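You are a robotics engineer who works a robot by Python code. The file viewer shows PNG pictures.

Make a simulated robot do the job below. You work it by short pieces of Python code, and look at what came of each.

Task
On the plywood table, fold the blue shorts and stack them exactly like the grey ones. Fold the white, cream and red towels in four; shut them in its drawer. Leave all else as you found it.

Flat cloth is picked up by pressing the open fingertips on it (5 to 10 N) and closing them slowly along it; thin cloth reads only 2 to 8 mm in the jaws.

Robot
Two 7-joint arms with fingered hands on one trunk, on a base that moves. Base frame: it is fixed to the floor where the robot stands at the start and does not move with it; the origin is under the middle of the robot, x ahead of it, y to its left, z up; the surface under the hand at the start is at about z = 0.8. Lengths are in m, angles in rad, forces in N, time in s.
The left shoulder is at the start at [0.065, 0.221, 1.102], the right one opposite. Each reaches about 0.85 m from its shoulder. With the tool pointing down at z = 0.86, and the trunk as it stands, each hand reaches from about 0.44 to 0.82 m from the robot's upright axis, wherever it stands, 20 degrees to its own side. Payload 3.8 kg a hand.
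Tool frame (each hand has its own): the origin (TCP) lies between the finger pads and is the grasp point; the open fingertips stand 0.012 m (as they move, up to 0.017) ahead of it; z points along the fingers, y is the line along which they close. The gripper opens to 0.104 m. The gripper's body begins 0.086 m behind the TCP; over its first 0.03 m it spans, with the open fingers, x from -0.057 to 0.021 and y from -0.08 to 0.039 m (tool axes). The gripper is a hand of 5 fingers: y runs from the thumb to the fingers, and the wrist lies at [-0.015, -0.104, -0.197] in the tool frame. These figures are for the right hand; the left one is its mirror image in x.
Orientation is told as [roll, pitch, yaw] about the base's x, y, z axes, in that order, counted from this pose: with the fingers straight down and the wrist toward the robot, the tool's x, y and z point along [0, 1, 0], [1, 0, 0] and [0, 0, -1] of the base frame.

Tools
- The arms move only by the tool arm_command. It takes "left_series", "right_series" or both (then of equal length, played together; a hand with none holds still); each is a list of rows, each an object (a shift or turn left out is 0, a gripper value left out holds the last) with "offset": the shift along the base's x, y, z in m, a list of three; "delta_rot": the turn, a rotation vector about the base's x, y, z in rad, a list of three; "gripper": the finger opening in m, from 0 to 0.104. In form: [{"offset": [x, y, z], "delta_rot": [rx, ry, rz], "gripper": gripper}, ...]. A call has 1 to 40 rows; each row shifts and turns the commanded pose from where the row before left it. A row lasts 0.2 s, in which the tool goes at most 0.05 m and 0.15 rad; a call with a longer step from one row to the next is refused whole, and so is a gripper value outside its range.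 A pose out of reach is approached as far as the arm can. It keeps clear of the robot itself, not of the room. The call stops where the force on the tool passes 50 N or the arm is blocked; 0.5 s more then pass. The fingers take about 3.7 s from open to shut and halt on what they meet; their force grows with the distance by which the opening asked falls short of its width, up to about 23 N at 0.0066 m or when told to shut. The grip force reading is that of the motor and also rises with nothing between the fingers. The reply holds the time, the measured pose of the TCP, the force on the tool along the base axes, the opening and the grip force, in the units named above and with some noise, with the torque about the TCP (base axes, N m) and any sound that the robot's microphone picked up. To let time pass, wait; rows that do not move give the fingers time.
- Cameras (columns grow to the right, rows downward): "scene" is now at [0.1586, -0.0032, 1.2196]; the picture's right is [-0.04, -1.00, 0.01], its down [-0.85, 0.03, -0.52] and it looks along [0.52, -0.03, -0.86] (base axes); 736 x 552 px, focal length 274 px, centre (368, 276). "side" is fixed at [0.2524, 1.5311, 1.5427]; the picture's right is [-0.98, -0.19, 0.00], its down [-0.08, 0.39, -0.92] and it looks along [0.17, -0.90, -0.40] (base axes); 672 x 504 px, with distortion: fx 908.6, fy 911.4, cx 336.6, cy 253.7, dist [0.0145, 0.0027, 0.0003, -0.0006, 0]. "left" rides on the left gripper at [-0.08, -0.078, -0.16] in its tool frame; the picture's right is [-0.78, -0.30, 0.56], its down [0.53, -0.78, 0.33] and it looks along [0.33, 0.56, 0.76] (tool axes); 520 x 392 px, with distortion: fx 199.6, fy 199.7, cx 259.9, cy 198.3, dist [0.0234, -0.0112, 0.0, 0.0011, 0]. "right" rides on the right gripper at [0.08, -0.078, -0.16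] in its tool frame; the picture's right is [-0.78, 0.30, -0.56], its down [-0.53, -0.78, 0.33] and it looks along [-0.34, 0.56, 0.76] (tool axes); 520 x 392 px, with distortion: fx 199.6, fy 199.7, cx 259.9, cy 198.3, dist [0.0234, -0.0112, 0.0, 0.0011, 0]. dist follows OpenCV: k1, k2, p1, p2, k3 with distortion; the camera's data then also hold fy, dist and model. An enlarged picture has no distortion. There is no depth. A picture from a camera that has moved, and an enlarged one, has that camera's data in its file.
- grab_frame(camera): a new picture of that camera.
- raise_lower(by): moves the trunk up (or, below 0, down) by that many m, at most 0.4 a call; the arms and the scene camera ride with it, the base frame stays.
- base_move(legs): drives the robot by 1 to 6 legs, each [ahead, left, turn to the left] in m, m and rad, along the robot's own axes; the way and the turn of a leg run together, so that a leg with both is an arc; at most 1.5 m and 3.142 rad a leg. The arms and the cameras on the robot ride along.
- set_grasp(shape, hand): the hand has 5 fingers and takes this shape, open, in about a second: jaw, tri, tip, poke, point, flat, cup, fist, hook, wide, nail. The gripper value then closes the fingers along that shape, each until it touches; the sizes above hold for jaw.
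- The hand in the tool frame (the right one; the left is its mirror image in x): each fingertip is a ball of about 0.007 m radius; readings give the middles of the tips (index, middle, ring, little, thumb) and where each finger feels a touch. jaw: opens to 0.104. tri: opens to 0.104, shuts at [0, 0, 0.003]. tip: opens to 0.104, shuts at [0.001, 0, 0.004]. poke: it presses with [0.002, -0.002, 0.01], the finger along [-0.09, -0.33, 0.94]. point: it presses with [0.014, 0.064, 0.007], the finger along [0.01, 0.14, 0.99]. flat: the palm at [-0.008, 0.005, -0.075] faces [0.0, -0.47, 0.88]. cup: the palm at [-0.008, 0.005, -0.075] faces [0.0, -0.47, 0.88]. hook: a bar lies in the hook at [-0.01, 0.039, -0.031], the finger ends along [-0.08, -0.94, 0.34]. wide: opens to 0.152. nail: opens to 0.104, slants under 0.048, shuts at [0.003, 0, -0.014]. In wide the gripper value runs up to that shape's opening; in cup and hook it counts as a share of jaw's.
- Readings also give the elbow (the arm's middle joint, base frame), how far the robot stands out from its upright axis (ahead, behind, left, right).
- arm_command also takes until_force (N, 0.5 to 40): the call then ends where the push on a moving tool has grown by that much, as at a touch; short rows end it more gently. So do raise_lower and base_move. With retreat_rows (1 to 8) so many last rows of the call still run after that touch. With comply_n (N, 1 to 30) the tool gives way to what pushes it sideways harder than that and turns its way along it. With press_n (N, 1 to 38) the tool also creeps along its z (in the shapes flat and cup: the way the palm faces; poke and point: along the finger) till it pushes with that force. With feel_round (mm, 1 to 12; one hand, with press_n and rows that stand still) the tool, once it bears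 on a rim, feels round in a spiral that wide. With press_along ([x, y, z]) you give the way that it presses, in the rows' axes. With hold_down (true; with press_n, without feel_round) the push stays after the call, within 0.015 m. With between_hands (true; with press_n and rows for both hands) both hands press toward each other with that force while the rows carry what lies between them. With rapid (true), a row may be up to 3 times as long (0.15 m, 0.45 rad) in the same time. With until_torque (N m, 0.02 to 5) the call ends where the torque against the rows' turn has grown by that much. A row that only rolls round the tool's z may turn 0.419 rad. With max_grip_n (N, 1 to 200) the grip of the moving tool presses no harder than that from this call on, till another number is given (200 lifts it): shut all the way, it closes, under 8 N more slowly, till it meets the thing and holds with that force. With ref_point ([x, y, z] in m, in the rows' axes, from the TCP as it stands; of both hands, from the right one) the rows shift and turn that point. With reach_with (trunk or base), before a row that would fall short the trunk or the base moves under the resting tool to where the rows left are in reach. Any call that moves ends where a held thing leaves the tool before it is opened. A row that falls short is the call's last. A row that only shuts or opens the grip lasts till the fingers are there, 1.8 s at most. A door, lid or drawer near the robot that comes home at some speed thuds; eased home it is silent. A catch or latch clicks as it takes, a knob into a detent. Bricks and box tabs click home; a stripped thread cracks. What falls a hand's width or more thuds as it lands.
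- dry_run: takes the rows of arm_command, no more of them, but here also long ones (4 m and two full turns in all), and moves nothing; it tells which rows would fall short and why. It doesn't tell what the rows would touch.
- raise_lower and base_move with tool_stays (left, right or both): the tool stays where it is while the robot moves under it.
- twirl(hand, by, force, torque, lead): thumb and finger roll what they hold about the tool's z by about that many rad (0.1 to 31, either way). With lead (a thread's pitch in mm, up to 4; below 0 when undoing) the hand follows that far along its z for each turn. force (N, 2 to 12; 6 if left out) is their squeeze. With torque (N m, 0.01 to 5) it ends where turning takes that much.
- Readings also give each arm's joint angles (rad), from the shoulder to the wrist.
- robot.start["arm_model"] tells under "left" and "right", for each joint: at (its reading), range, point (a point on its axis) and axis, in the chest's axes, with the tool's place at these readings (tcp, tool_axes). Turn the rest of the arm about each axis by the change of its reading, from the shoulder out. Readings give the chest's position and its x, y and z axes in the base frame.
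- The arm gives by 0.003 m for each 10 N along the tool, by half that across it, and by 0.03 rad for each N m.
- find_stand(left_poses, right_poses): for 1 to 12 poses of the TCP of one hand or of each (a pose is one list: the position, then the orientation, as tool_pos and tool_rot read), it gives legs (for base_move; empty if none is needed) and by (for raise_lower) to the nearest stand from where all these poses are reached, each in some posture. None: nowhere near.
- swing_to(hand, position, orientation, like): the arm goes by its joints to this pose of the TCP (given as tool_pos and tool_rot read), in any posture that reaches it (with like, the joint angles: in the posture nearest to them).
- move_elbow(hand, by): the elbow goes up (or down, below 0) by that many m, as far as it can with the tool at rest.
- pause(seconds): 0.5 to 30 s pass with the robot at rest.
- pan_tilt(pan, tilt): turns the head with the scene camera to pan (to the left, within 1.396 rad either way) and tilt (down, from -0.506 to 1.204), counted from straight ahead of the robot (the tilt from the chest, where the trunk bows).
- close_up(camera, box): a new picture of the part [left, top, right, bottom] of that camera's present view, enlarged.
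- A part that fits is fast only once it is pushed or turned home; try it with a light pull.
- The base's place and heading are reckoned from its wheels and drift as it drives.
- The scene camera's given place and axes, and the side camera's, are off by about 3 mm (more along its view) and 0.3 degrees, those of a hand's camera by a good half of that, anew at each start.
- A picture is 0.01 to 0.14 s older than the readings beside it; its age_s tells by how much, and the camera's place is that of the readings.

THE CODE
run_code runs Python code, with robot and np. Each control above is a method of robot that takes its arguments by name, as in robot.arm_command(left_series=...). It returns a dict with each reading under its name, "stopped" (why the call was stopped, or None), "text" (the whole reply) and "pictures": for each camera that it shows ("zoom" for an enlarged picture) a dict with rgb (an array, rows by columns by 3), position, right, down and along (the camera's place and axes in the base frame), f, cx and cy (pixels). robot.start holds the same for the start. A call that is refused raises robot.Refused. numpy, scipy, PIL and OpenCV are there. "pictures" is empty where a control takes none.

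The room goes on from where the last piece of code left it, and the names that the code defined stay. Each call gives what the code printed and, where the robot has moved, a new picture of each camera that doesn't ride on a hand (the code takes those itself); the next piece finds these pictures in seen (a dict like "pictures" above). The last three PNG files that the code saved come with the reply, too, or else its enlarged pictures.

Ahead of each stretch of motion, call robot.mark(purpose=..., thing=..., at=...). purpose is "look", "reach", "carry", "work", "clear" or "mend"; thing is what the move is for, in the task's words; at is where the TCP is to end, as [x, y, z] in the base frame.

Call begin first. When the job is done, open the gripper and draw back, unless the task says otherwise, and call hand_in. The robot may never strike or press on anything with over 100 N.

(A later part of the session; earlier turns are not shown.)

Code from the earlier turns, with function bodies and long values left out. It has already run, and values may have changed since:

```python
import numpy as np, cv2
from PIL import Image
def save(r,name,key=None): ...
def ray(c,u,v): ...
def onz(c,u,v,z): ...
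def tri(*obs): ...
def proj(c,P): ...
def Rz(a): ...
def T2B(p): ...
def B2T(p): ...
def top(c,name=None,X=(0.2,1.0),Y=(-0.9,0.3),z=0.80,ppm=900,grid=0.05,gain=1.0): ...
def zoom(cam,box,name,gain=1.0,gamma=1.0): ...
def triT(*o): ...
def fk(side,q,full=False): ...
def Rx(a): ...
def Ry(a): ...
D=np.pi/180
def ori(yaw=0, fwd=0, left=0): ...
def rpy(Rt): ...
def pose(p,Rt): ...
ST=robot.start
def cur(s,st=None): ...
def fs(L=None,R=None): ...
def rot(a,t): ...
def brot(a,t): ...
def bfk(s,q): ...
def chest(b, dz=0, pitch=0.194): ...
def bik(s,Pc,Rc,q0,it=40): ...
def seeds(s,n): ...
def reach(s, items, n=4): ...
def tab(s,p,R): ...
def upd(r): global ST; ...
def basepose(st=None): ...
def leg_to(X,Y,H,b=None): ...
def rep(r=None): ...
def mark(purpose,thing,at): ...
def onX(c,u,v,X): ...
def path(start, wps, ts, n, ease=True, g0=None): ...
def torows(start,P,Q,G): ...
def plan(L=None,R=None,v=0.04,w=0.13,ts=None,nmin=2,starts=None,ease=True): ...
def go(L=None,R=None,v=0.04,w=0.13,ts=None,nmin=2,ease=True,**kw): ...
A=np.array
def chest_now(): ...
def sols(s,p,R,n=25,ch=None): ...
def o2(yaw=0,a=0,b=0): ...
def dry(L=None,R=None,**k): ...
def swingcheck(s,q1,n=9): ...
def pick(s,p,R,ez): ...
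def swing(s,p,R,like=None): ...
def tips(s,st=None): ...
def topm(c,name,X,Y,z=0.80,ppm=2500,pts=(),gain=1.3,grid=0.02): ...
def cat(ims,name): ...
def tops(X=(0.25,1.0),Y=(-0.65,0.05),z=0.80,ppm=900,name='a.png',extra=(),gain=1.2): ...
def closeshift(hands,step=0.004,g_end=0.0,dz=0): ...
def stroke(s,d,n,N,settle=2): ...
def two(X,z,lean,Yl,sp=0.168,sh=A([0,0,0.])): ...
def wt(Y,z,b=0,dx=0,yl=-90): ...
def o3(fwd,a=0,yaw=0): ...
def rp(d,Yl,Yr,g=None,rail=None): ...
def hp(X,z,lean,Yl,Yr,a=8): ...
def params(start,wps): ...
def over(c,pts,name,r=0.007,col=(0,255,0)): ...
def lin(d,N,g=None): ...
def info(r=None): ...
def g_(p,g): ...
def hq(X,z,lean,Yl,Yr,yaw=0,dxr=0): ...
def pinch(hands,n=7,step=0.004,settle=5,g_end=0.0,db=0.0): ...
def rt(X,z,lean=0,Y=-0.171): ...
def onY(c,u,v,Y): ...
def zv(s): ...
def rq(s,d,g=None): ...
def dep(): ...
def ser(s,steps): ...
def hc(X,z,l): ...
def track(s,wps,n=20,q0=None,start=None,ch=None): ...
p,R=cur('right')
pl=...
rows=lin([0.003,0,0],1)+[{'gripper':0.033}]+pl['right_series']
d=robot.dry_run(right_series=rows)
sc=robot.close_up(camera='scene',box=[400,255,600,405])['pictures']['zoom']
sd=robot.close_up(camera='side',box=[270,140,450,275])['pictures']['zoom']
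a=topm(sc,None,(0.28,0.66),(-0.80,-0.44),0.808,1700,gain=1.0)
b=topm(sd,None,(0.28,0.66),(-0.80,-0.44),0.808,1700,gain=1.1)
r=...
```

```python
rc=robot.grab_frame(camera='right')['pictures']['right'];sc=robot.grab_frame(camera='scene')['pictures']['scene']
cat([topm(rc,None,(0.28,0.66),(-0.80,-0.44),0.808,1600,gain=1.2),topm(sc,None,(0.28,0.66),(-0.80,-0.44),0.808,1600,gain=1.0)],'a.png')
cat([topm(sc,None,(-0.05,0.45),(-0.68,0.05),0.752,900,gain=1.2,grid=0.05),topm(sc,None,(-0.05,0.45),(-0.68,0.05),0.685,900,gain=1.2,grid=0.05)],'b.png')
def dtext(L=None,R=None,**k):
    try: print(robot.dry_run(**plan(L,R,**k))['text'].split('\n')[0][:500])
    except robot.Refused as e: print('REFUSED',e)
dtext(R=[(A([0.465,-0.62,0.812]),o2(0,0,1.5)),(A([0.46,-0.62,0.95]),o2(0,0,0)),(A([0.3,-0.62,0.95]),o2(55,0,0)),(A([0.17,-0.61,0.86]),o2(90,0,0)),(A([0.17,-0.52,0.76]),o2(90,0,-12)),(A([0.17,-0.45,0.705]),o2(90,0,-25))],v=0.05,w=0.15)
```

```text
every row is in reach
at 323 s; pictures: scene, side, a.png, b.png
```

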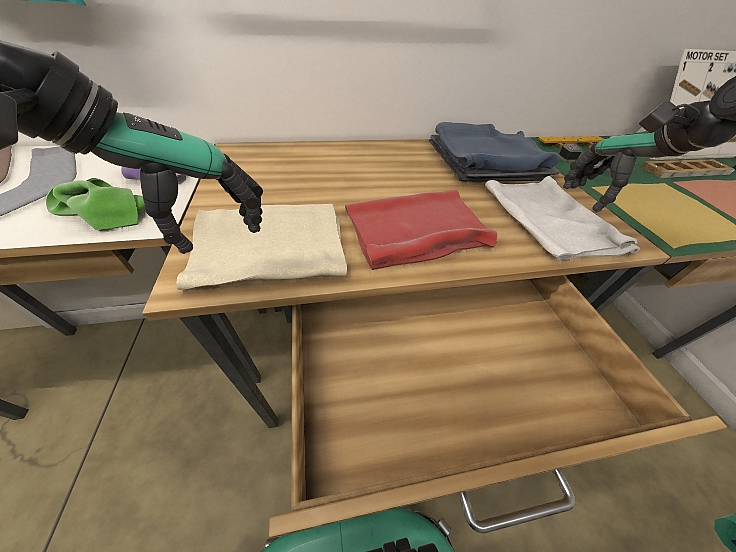

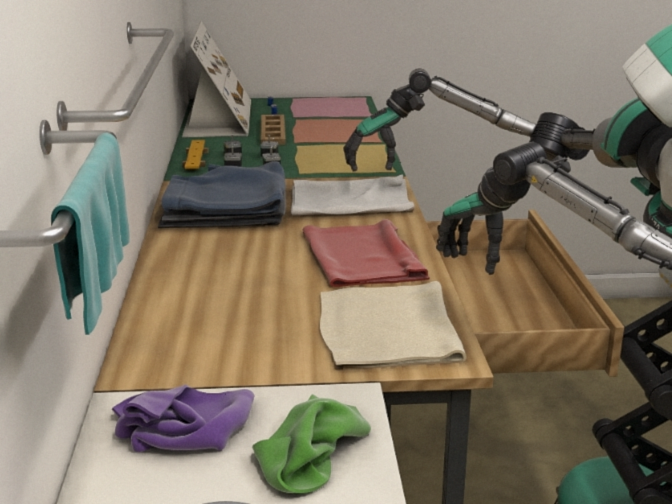

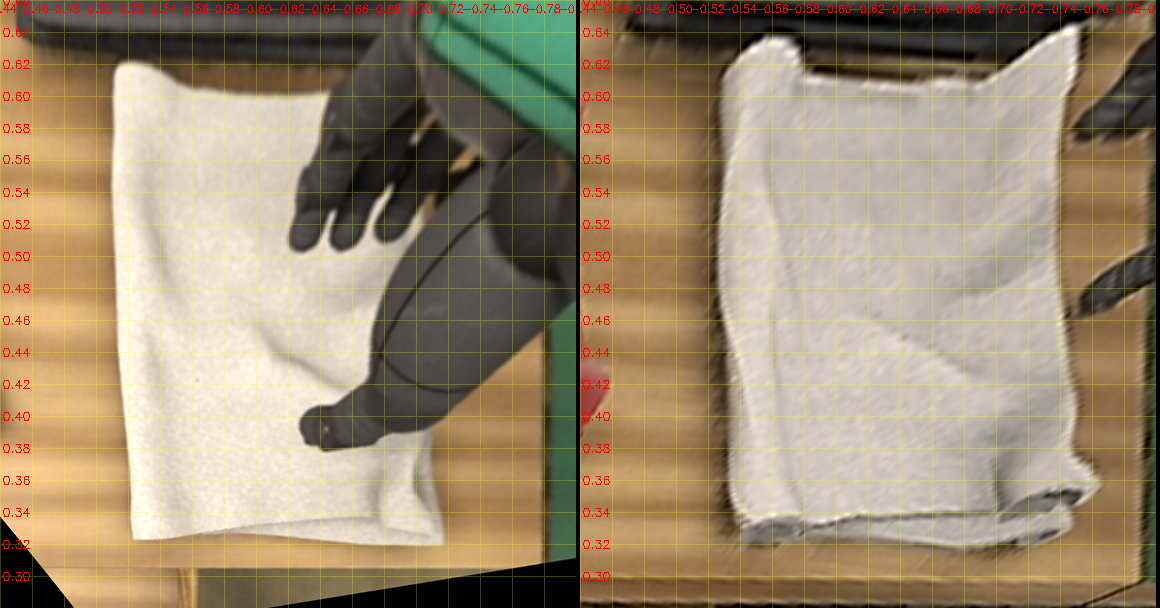

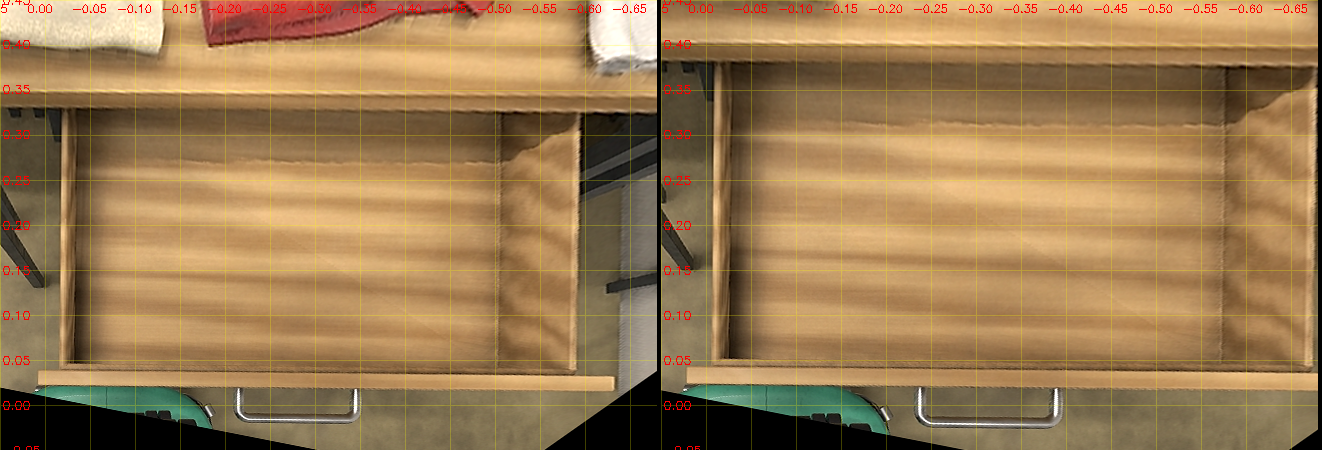

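```python
mark('reach','white towel',[0.464,-0.606,0.815])
go(R=[(A([0.456,-0.606,0.855]),o2(0.5,0,1.5),0.068),(A([0.464,-0.606,0.823]),o2(0.5,0,1.5),0.068)],v=0.025,nmin=5)
mark('work','white towel',[0.464,-0.606,0.813])
r=pinch({'right':0},n=8,step=0.004,settle=5)
print(r['right_touch'] if 'right_touch' in r else None, tips('right'))
rc=robot.grab_frame(camera='right')['pictures']['right'];Image.fromarray(rc['rgb']).resize((1040,784),Image.LANCZOS).save('a.png')
zoom('side',[270,110,450,245],'b.png',1.15)
```

```text
t 324.1 stopped None base [-0.197 -0.059  0.007]
left [0.3108 0.0411 0.93  ] rpyT [  0.3   0.1 -65.2] F [-0.1  0.  -0.1] w 0.0651 g 0.0 elb [0.08 0.39 1.05]
right [ 0.4643 -0.606   0.8217] rpyT [ 0.1 -1.8  0.8] F [-0.3  0.6  0.4] w 0.0667 g 0.0 elb [ 0.05 -0.51  0.95]
t 331.6 stopped None base [-0.197 -0.059  0.007]
left [0.3095 0.0417 0.9303] rpyT [  0.3   0.  -65.2] F [-0.1  0.2 -0.2] w 0.0651 g 0.1 elb [0.08 0.39 1.05]
right [ 0.4649 -0.6052  0.8166] rpyT [ 0.  -2.3  0.9] F [0.5 0.6 8.8] w 0.0133 g 23.0 elb [ 0.05 -0.51  0.94]
None [[ 0.478 -0.599  0.814]
 [ 0.481 -0.616  0.814]
 [ 0.477 -0.633  0.816]
 [ 0.478 -0.647  0.829]
 [ 0.46  -0.606  0.817]]
at 332 s; pictures: scene, side, a.png, b.png
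```

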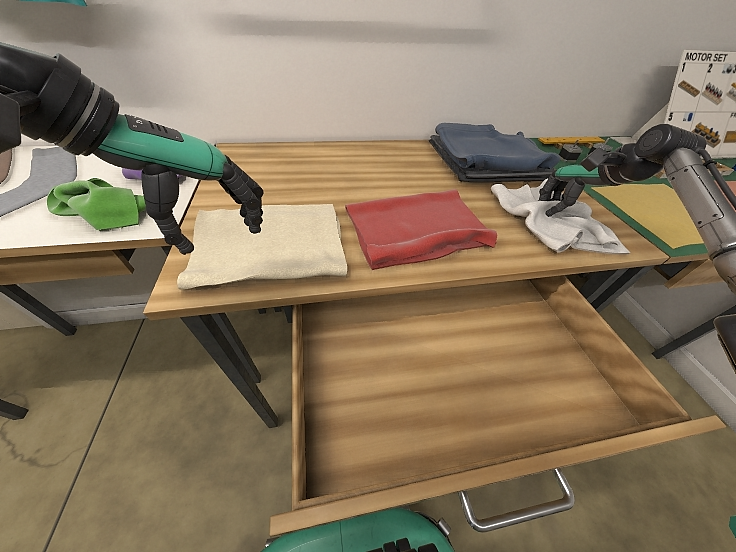

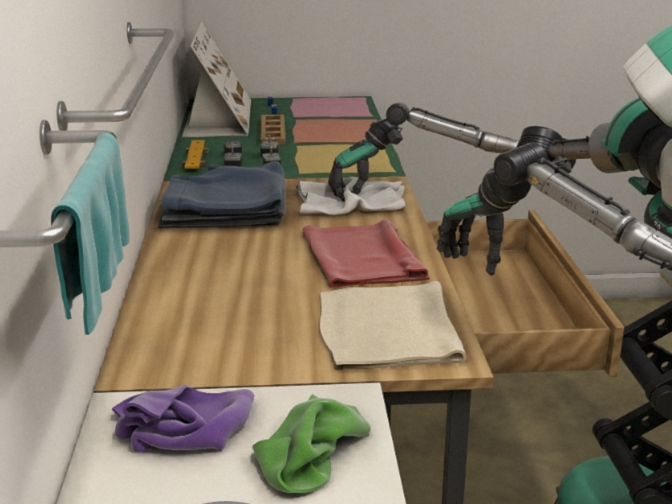

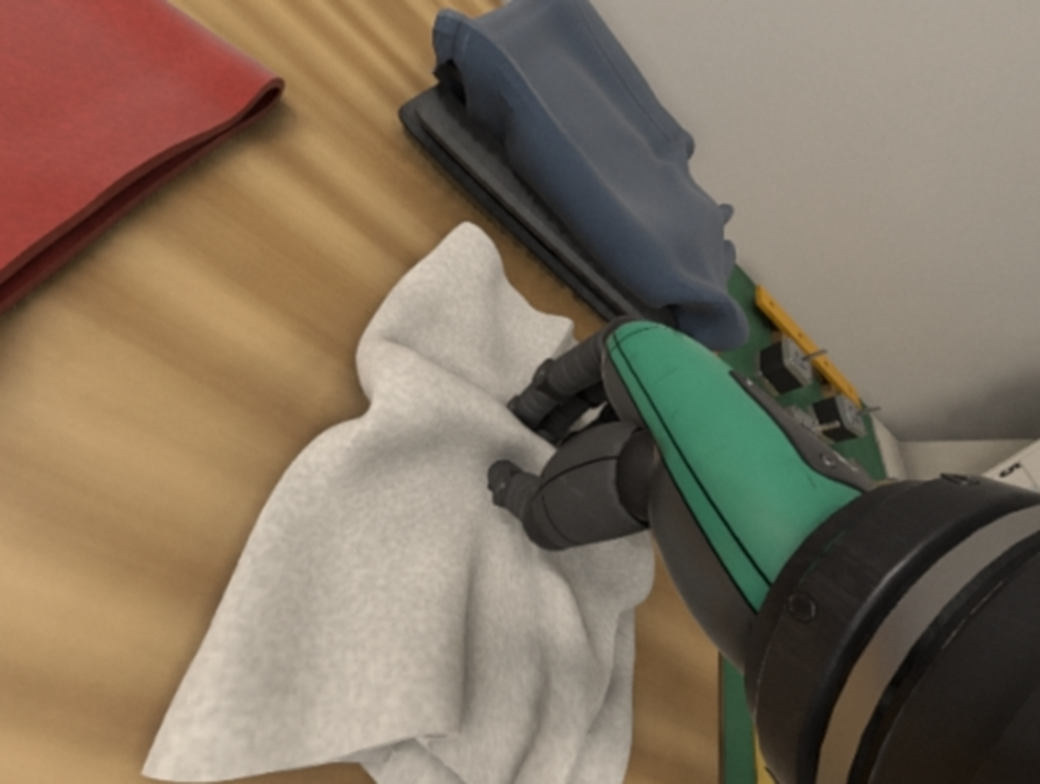

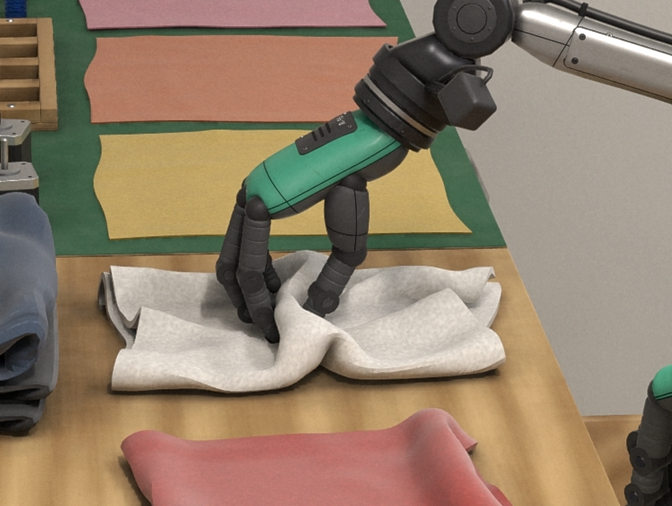

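```python
mark('work','white towel',[0.44,-0.606,0.955])
go(R=[(A([0.464,-0.605,0.87]),o2(0.5,0,1.5)),(A([0.45,-0.606,0.955]),o2(0.5,0,0))],v=0.018,nmin=8)
rc=robot.grab_frame(camera='right')['pictures']['right'];Image.fromarray(rc['rgb']).resize((1040,784),Image.LANCZOS).save('a.png')
zoom('side',[270,90,450,225],'b.png',1.15)
zoom('scene',[480,90,680,240],'c.png',1.0)
```

```text
t 334.0 stopped None base [-0.197 -0.059  0.007]
left [0.3107 0.0411 0.9299] rpyT [  0.3   0.1 -65.2] F [-0.3 -0.  -0.4] w 0.0651 g 0.1 elb [0.08 0.39 1.05]
right [ 0.4495 -0.6067  0.9489] rpyT [0.  0.8 0.5] F [ 0.2  0.3 -0.4] w 0.0121 g 23.4 elb [ 0.08 -0.51  1.  ]
at 336 s; pictures: scene, side, a.png, b.png, c.png
```

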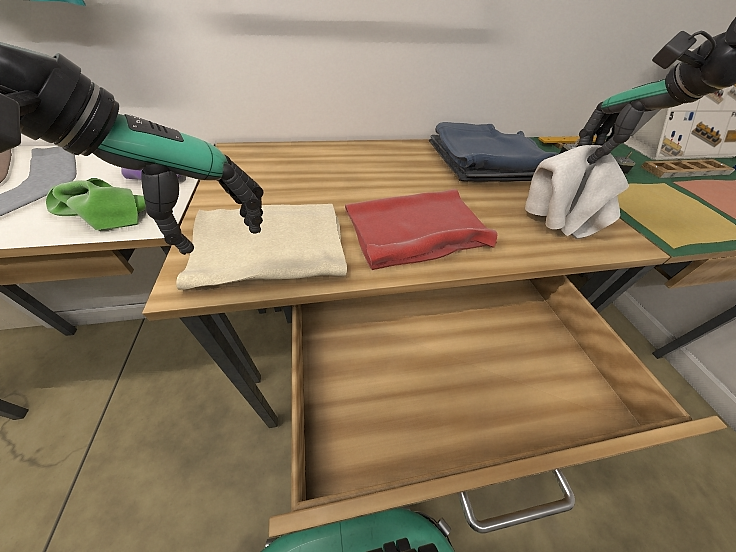

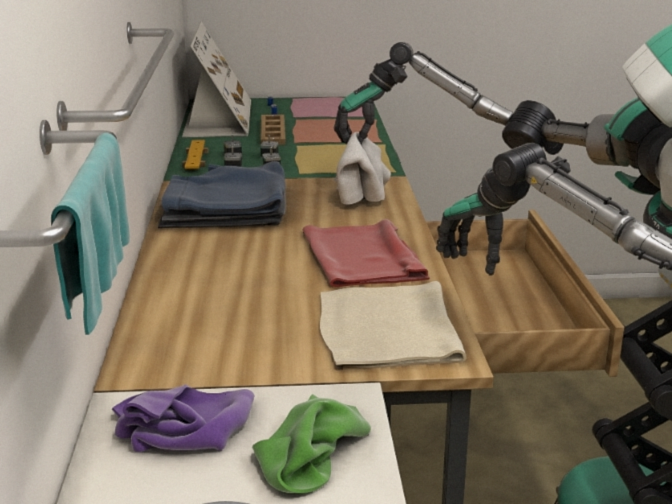

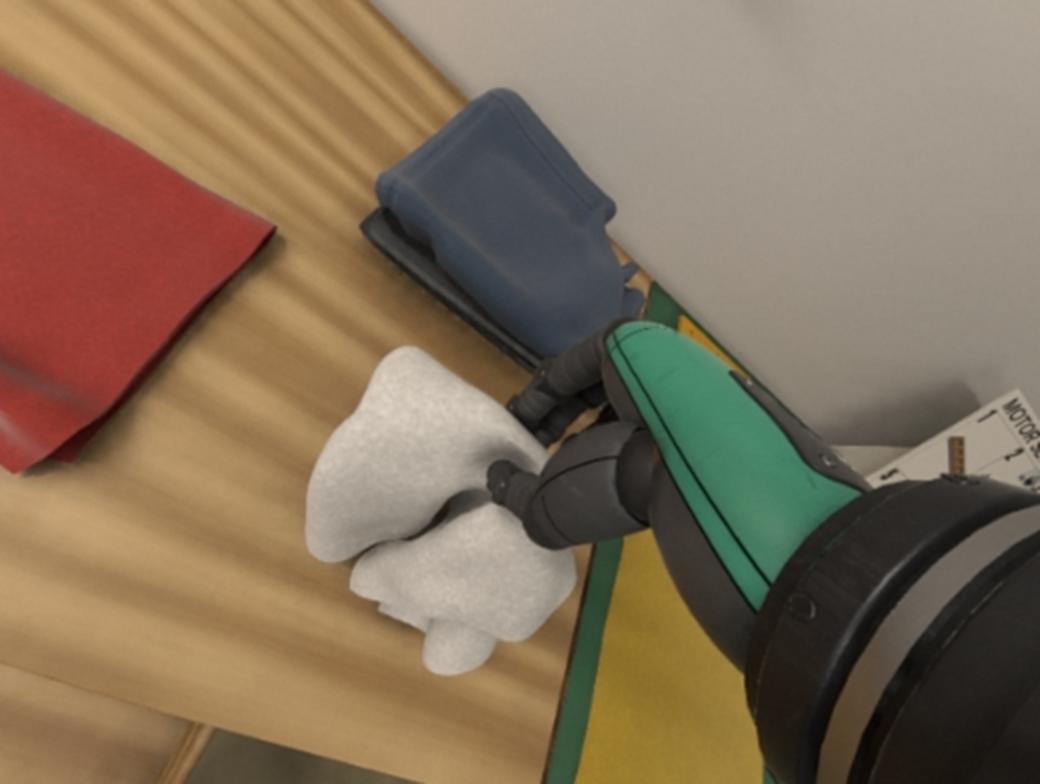

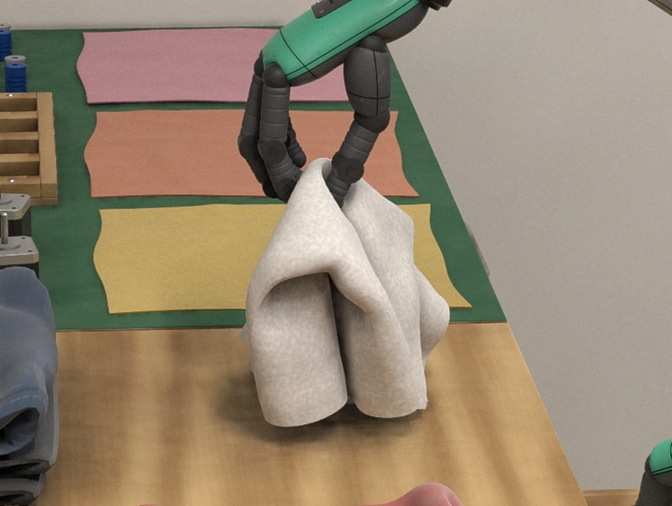

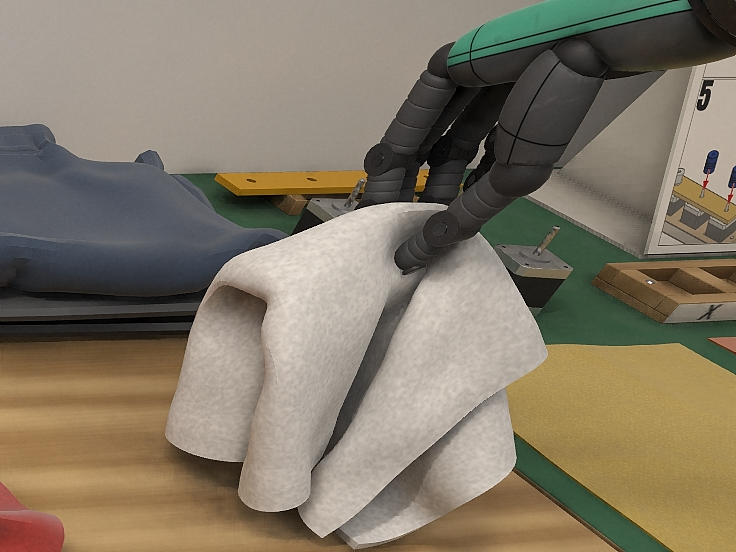

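```python
zs=zoom('side',[300,110,420,220],'b.png',1.15)
zc=zoom('scene',[505,120,665,240],'c.png',1.0)
zr=zoom('right',[120,150,330,350],'a.png',1.0)
print(zs['rgb'].shape,zc['rgb'].shape,zr['rgb'].shape);print(tips('right'))
```

```text
(506, 672, 3) (552, 736, 3) (392, 520, 3)
[[ 0.463 -0.601  0.945]
 [ 0.464 -0.618  0.945]
 [ 0.461 -0.635  0.948]
 [ 0.462 -0.649  0.96 ]
 [ 0.444 -0.606  0.948]]
at 336 s; pictures: b.png, c.png, a.png
```

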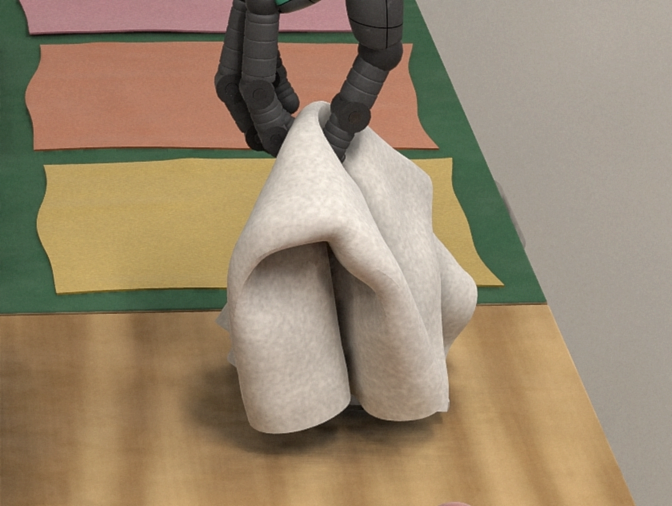

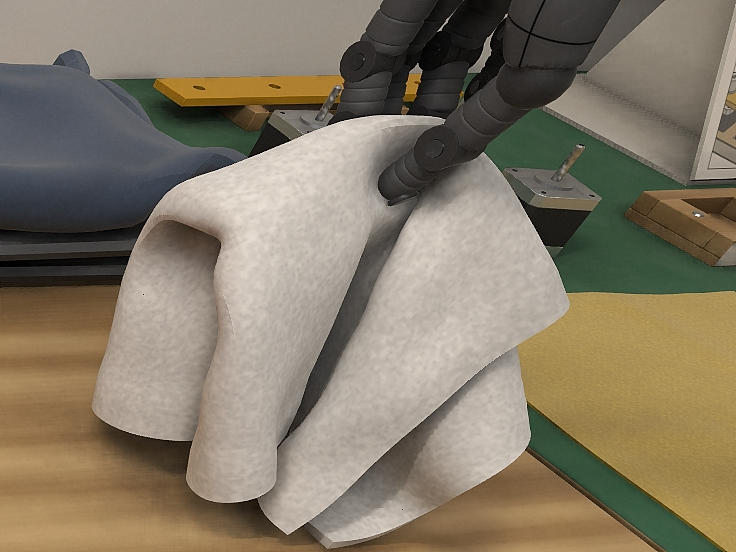

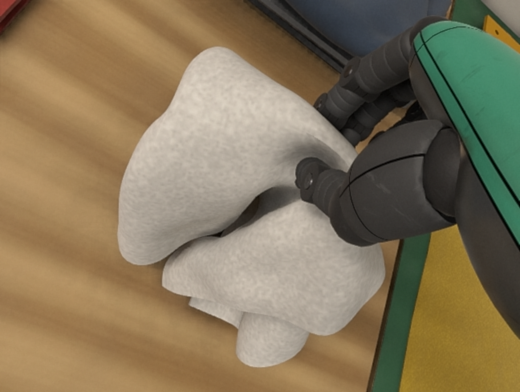

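```python
pts={'thumbtip':((338,155),(388,190),(305,182)),'arch':((328,243),(165,218),None),'neartube':((400,412),(232,497),(140,255)),'fartube':((295,425),(140,432),None),'flare':((432,180),(569,303),(322,332)),'inner':((477,300),(528,440),(255,365)),'top':((318,102),(400,116),None),'corner':((447,408),(289,533),None)}
p0=cur('right')[0]
for k,(a,b,c) in pts.items():
    P,e=triT((zs,*a),(zc,*b));s=f'{k}: side+scene {(P-p0).round(3)} e{np.round(e,4)}'
    if c: P,e=triT((zr,*c),(zc,*b));s+=f'  right+scene {(P-p0).round(3)} e{np.round(e,4)}'
    print(s)
```

```text
thumbtip: side+scene [-0.005 -0.003 -0.007] e[0.0048 0.0048]  right+scene [-0.011  0.005  0.001] e[0.0013 0.0013]
arch: side+scene [ 0.008  0.087 -0.024] e[0.0057 0.0057]
neartube: side+scene [-0.037  0.008 -0.143] e[0.0038 0.0038]  right+scene [-0.056  0.036 -0.121] e[0.0014 0.0014]
fartube: side+scene [ 0.019  0.022 -0.143] e[0.0043 0.0043]
flare: side+scene [-0.059 -0.065 -0.036] e[0.0087 0.0087]  right+scene [-0.065 -0.047 -0.023] e[0.0059 0.0059]
inner: side+scene [-0.083 -0.069 -0.097] e[0.0157 0.0157]  right+scene [-0.09  -0.044 -0.072] e[0.0071 0.0071]
top: side+scene [0.005 0.002 0.02 ] e[0.0034 0.0034]
corner: side+scene [-0.063 -0.006 -0.146] e[0.0041 0.0041]
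at 336 s; pictures: none, as the robot has not moved
```

```python
P=A([0.225,-0.38,0.885])
RW=[(A([0.34,-0.59,0.955]),o2(30,0,0)),(A([0.245,-0.50,0.925]),o2(68,0,0)),(P,o2(90,0,0))]
LW=[(A([0.24,-0.05,0.94]),o3(6,0,-78),0.07),(A([0.16,-0.18,0.94]),o3(15,0,-88),0.07),(A([0.125,-0.29,0.93]),o3(22,0,-90),0.07)]
dtext(LW,RW)
G=P+A([-0.063,0.008,-0.024])
def oo(side,fwd=0,tilt=0,dy=0):
    # opposed hands, ridge along X; fwd: fingers lean toward +X; tilt>0: wrists lean toward +Y
    return Rx(-tilt*D)@o3(fwd,0,(90 if side=='right' else -90)+dy)
LW2=LW+[(G-0.05*oo('left',22)[:,2],oo('left',22),0.07),(G,oo('left',22),0.07),(A([0.108,-0.372,0.885]),oo('left',10),0.07),(A([0.108,-0.55,0.84]),oo('left',10,20),0.07),(A([0.108,-0.46,0.71]),oo('left',10,25),0.07)]
RW2=RW+[(P,oo('right')),(P,oo('right')),(P,oo('right')),(A([0.225,-0.55,0.84]),oo('right',0,20)),(A([0.225,-0.46,0.71]),oo('right',0,25))]
def wrows(st,wps):
    return torows(st,[w[0] for w in wps],[w[1] for w in wps],[w[2] if len(w)>2 else None for w in wps])
def dlong(L=None,R=None):
    kw={}
    if L: kw['left_series']=wrows(cur('left'),L)
    if R: kw['right_series']=wrows(cur('right'),R)
    try: print('\n'.join(l[:600] for l in robot.dry_run(**kw)['text'].split('\n') if 'reach' in l or 'short' in l))
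    except robot.Refused as e: print('REFUSED',e)
dlong(LW2,RW2)
print(oo('right',0,20)[:,2],oo('left',22)[:,2])
```

```text
every row is in reach
left hand would fall short: row 7, 8 (row 7: joint 2 at its end (1 is at the shoulder); short by 0.122 m and 0.227 rad; another posture of the arm reaches the last pose; with reach_with the robot looks for a place from which the rows are in reach)
[ 0.         -0.34202014 -0.93969262] [ 0.37460659  0.         -0.92718385]
at 336 s; pictures: scene, side
```

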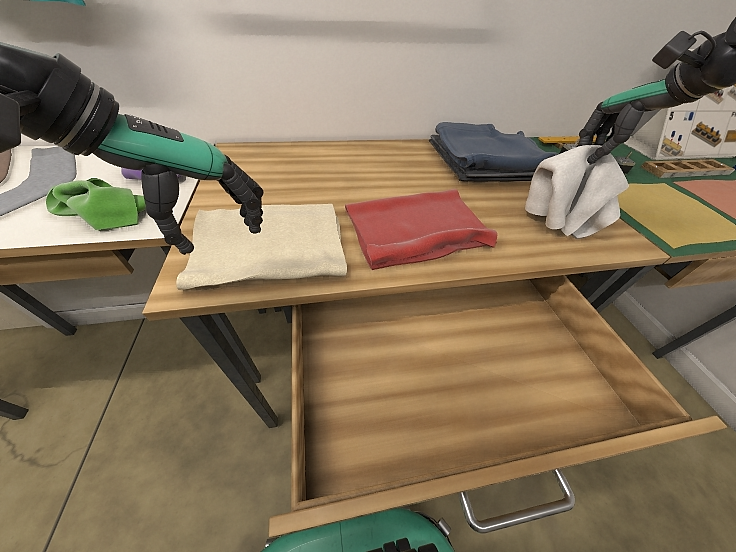

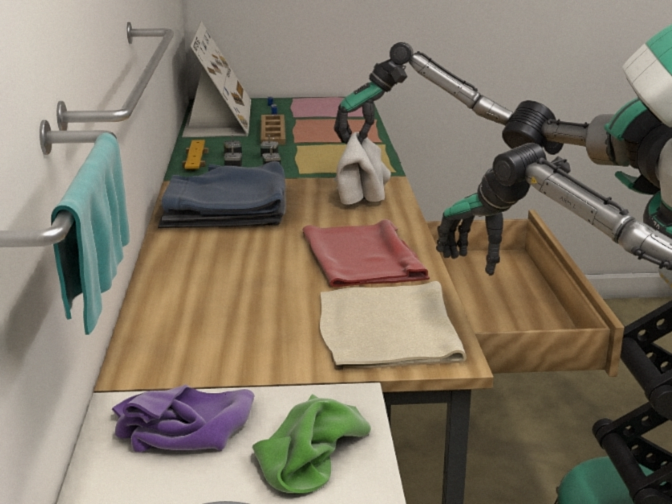

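```python
zs2=zoom('side',[500,280,672,504],'a.png',2.0,0.7)
zc2=zoom('scene',[240,440,600,552],'b.png',1.5,0.8)
for Y,t,f in [(-0.45,25,10),(-0.47,30,10),(-0.50,35,10),(-0.47,30,0),(-0.50,40,0)]:
    L=LW+[(G,oo('left',22),0.07),(A([0.108,-0.372,0.885]),oo('left',f),0.07),(A([0.108,Y,0.82]),oo('left',f,t),0.07),(A([0.108,Y+0.1,0.71]),oo('left',f,25),0.07)]
    R_=RW+[(P,oo('right')),(P,oo('right')),(A([0.225,Y,0.82]),oo('right',0,t)),(A([0.225,Y+0.1,0.71]),oo('right',0,25))]
    print(Y,t,f);dlong(L,R_)
```

```text
-0.45 25 10
every row is in reach
-0.47 30 10
every row is in reach
-0.5 35 10
every row is in reach
-0.47 30 0
every row is in reach
-0.5 40 0
every row is in reach
at 336 s; pictures: scene, side, a.png, b.png
```

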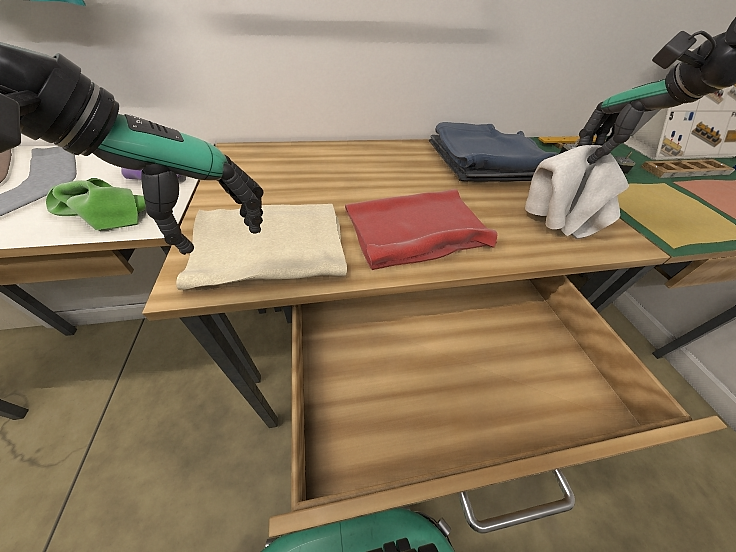

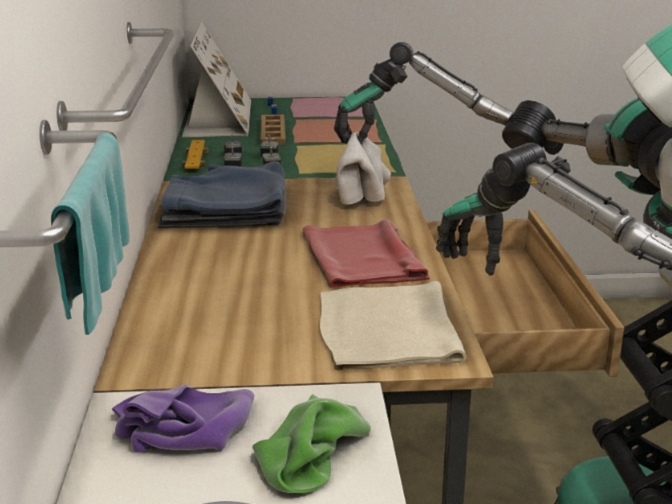

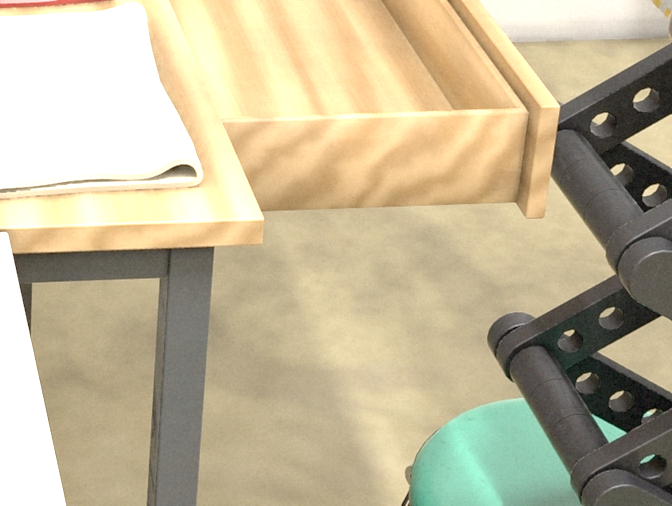

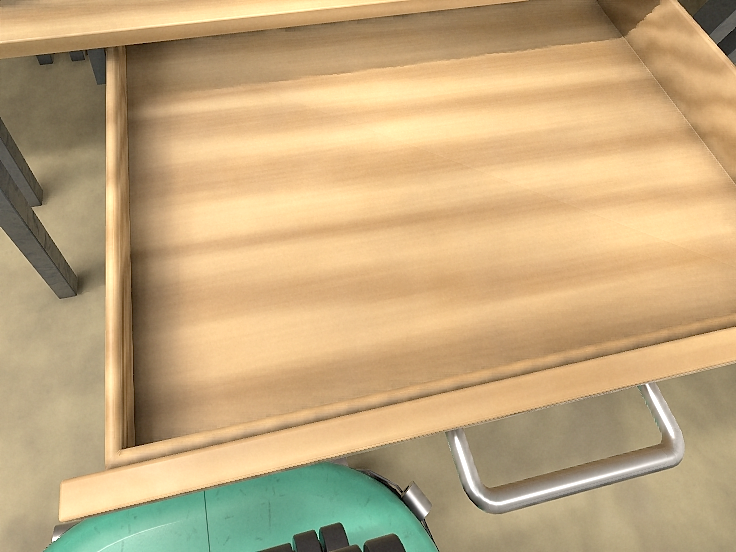

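```python
mark('carry','white towel',P)
r=go(LW,RW,v=0.028,w=0.11)
rc=robot.grab_frame(camera='right')['pictures']['right'];lc=robot.grab_frame(camera='left')['pictures']['left']
Image.fromarray(rc['rgb']).resize((1040,784),Image.LANCZOS).save('a.png');Image.fromarray(lc['rgb']).resize((1040,784),Image.LANCZOS).save('b.png')
zc=zoom('scene',[440,170,680,350],'c.png',1.0)
print(r['left_joint angles'],r['right_joint angles'])
```

```text
t 340.7 stopped None base [-0.197 -0.059  0.007]
left [ 0.1251 -0.2898  0.9301] rpyT [ 21.7  -0.3 -89.7] F [-0.1  0.  -0.7] w 0.0702 g 0.1 elb [0.17 0.13 1.12]
right [ 0.2254 -0.3799  0.8854] rpyT [ 0.1 -0.2 89.7] F [-0.   0.3 -0.7] w 0.0086 g 23.1 elb [-0.06 -0.56  0.97]
[2.142, -0.024, -1.478, 1.957, 1.25, -1.098, 0.456] [0.496, 1.332, 0.066, 1.923, 2.046, -1.642, -1.086]
at 343 s; pictures: scene, side, a.png, b.png, c.png
```

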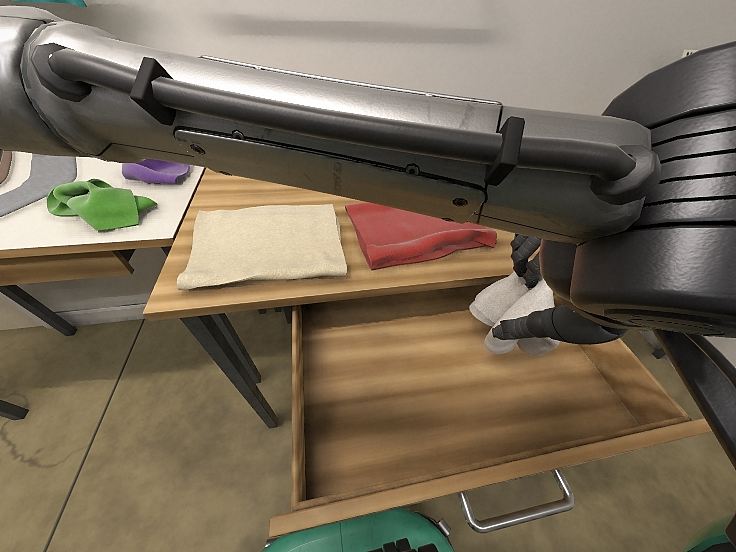

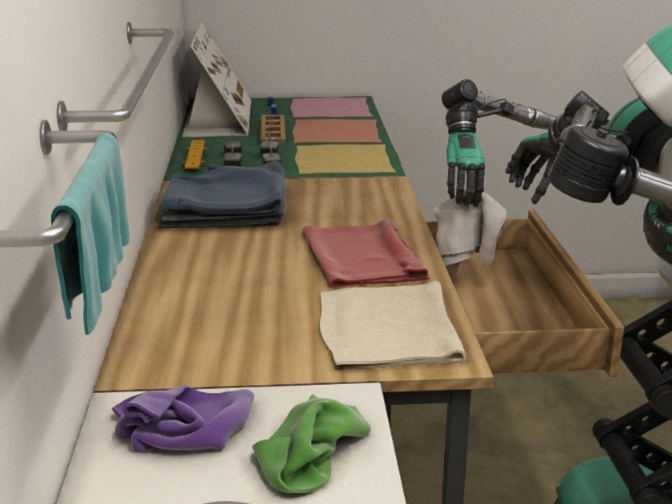

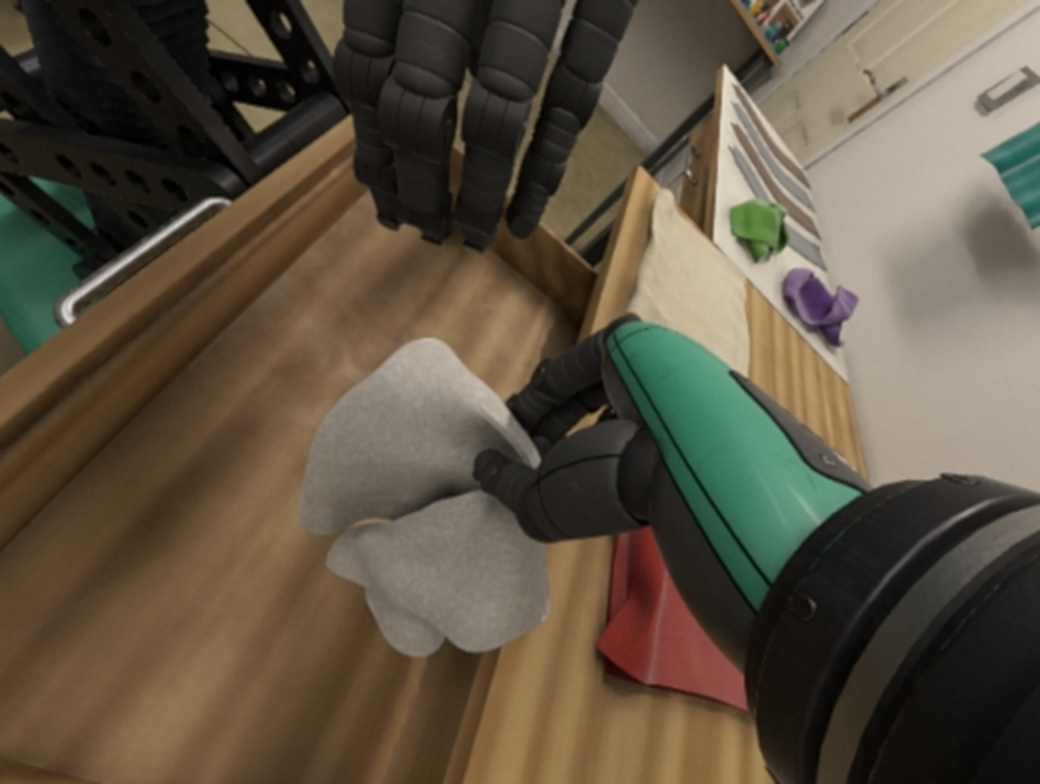

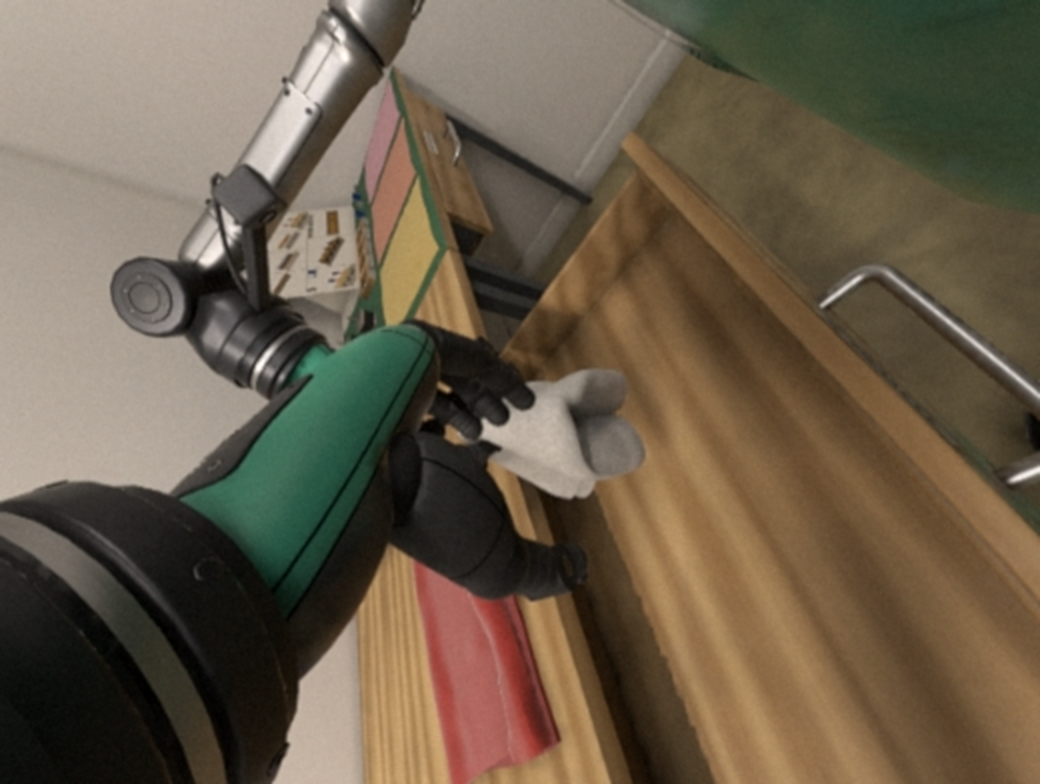

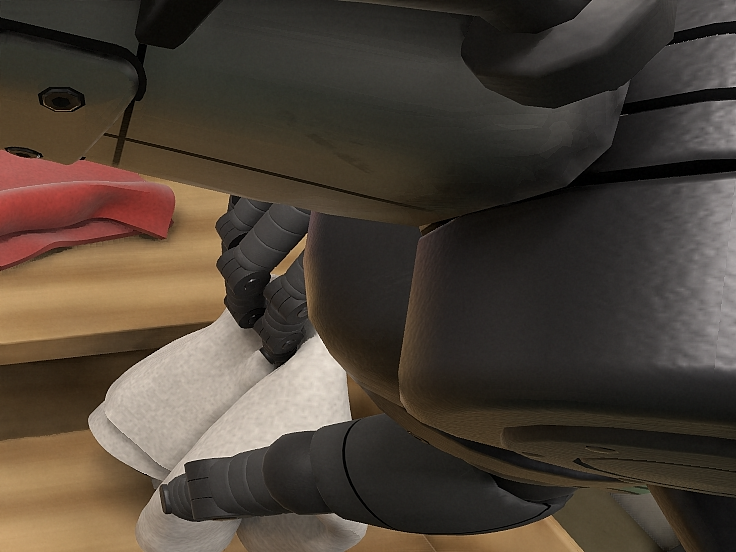

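```python
zs=zoom('side',[420,170,540,280],'b.png',1.3)
zr=zoom('right',[130,150,310,340],'a.png',1.4)
zl=zoom('left',[220,165,340,265],'c.png',1.3)
print(tips('right'));print(ST.get('right_touch'))
```

```text
[[ 0.219 -0.365  0.882]
 [ 0.237 -0.369  0.882]
 [ 0.253 -0.372  0.884]
 [ 0.268 -0.371  0.897]
 [ 0.216 -0.383  0.884]]
None
at 343 s; pictures: b.png, a.png, c.png
```

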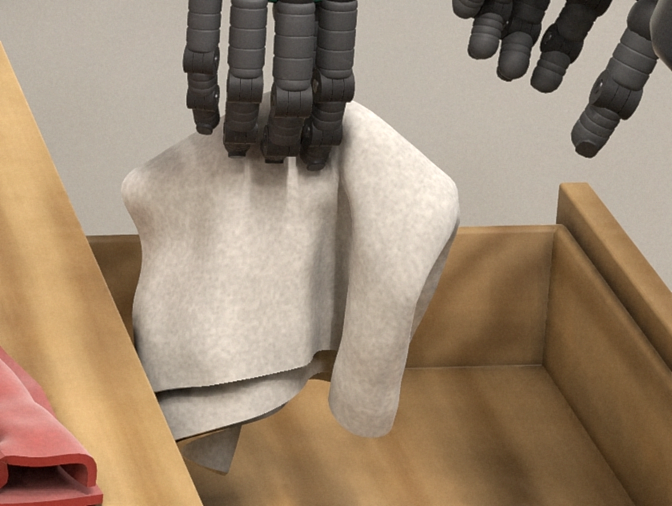

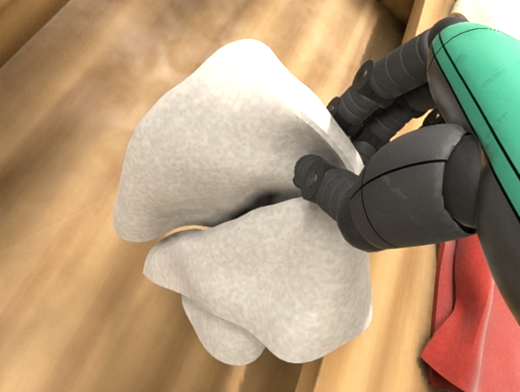

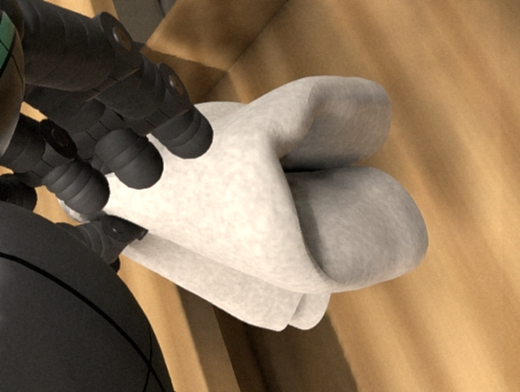

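```python
p0=cur('right')[0]
print('idx tip',triT((zs,314,158),(zl,135,233))[0]-p0, tips('right')[0]-p0)
for nm,o in {'end s+l':((zs,452,190),(zl,268,175)),'end r+l':((zr,250,42),(zl,285,235)),'end r+l b':((zr,200,72),(zl,272,150)),'end s+r':((zs,452,190),(zr,250,45)),'tubeL':((zs,362,432),(zl,425,235)),'tubeR':((zr,125,235),(zl,385,110))}.items():
    P_,e=triT(*o);print(nm,(P_-p0).round(3),np.round(e,4))
def ringpts(G,R,w): 
    return [G+R@A([x,y,z]) for x,y,z in ([0,-w/2-0.007,0.003],[-0.006,w/2+0.007,0.004],[0.011,w/2+0.007,0.004],[0.028,w/2+0.007,0],[0,0,0])]
G=p0+A([-0.058,0.003,-0.026]);Rg=oo('left',25)
pp=ringpts(G,Rg,0.065)
cat([over(zs,pp,'x.png'),over(zr,pp,'x.png'),over(zl,pp,'x.png')],'a.png')
```

```text
idx tip [-0.00535164  0.01392959 -0.0144    ] [-0.00635164  0.01492959 -0.0034    ]
end s+l [-0.069  0.029 -0.028] [0.0037 0.0037]
end r+l [-0.063  0.055 -0.029] [0.0041 0.0041]
end r+l b [-0.075  0.025 -0.03 ] [0.0024 0.0024]
end s+r [-0.061  0.048 -0.017] [0.0003 0.0003]
tubeL [-0.037  0.029 -0.15 ] [0.0064 0.0064]
tubeR [-0.053 -0.037 -0.158] [0.0005 0.0005]
at 343 s; pictures: x.png, a.png
```

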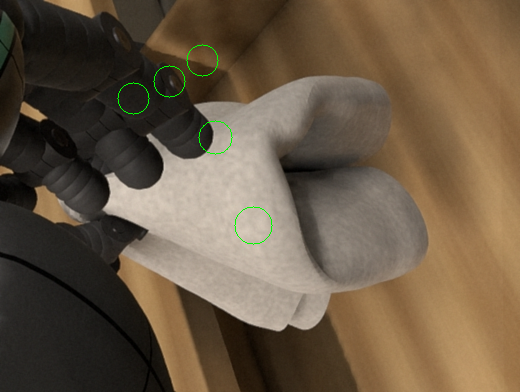

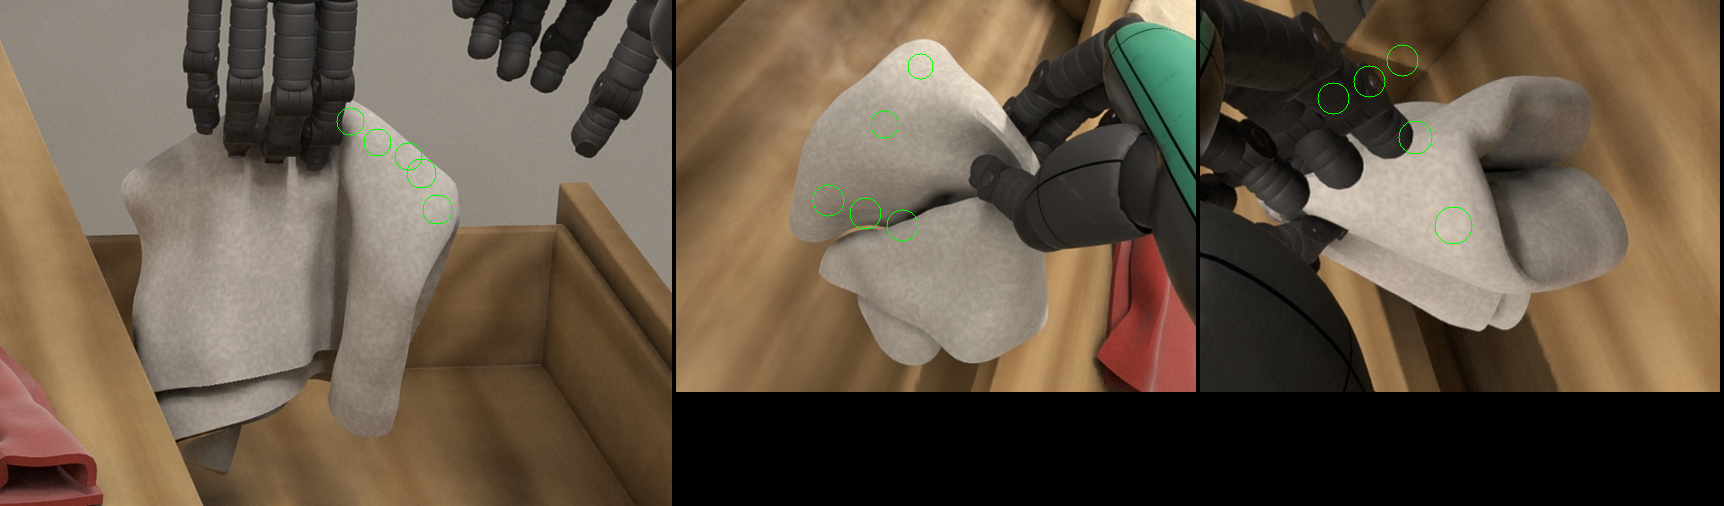

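```python
G=p0+A([-0.051,0.016,-0.036]);Rg=oo('left',42,0,-8)
LA=[(G-0.055*Rg[:,2]+A([0,0.006,0]),Rg,0.08),(G,Rg,0.08)]
dtext(LA,v=0.025)
pp=ringpts(G,Rg,0.08)+[G+Rg@A([0.042,0.047,-0.015])]
cat([over(zs,pp,'x.png'),over(zr,pp,'x.png'),over(zl,pp,'x.png')],'a.png')
print([(x-p0).round(3) for x in pp])
```

```text
every row is in reach
[array([-0.044,  0.063, -0.034]), array([-0.058, -0.03 , -0.047]), array([-0.045, -0.032, -0.036]), array([-0.035, -0.034, -0.022]), array([-0.051,  0.016, -0.036]), array([-0.035, -0.036, -0.001])]
at 343 s; pictures: scene, side, x.png, a.png
```

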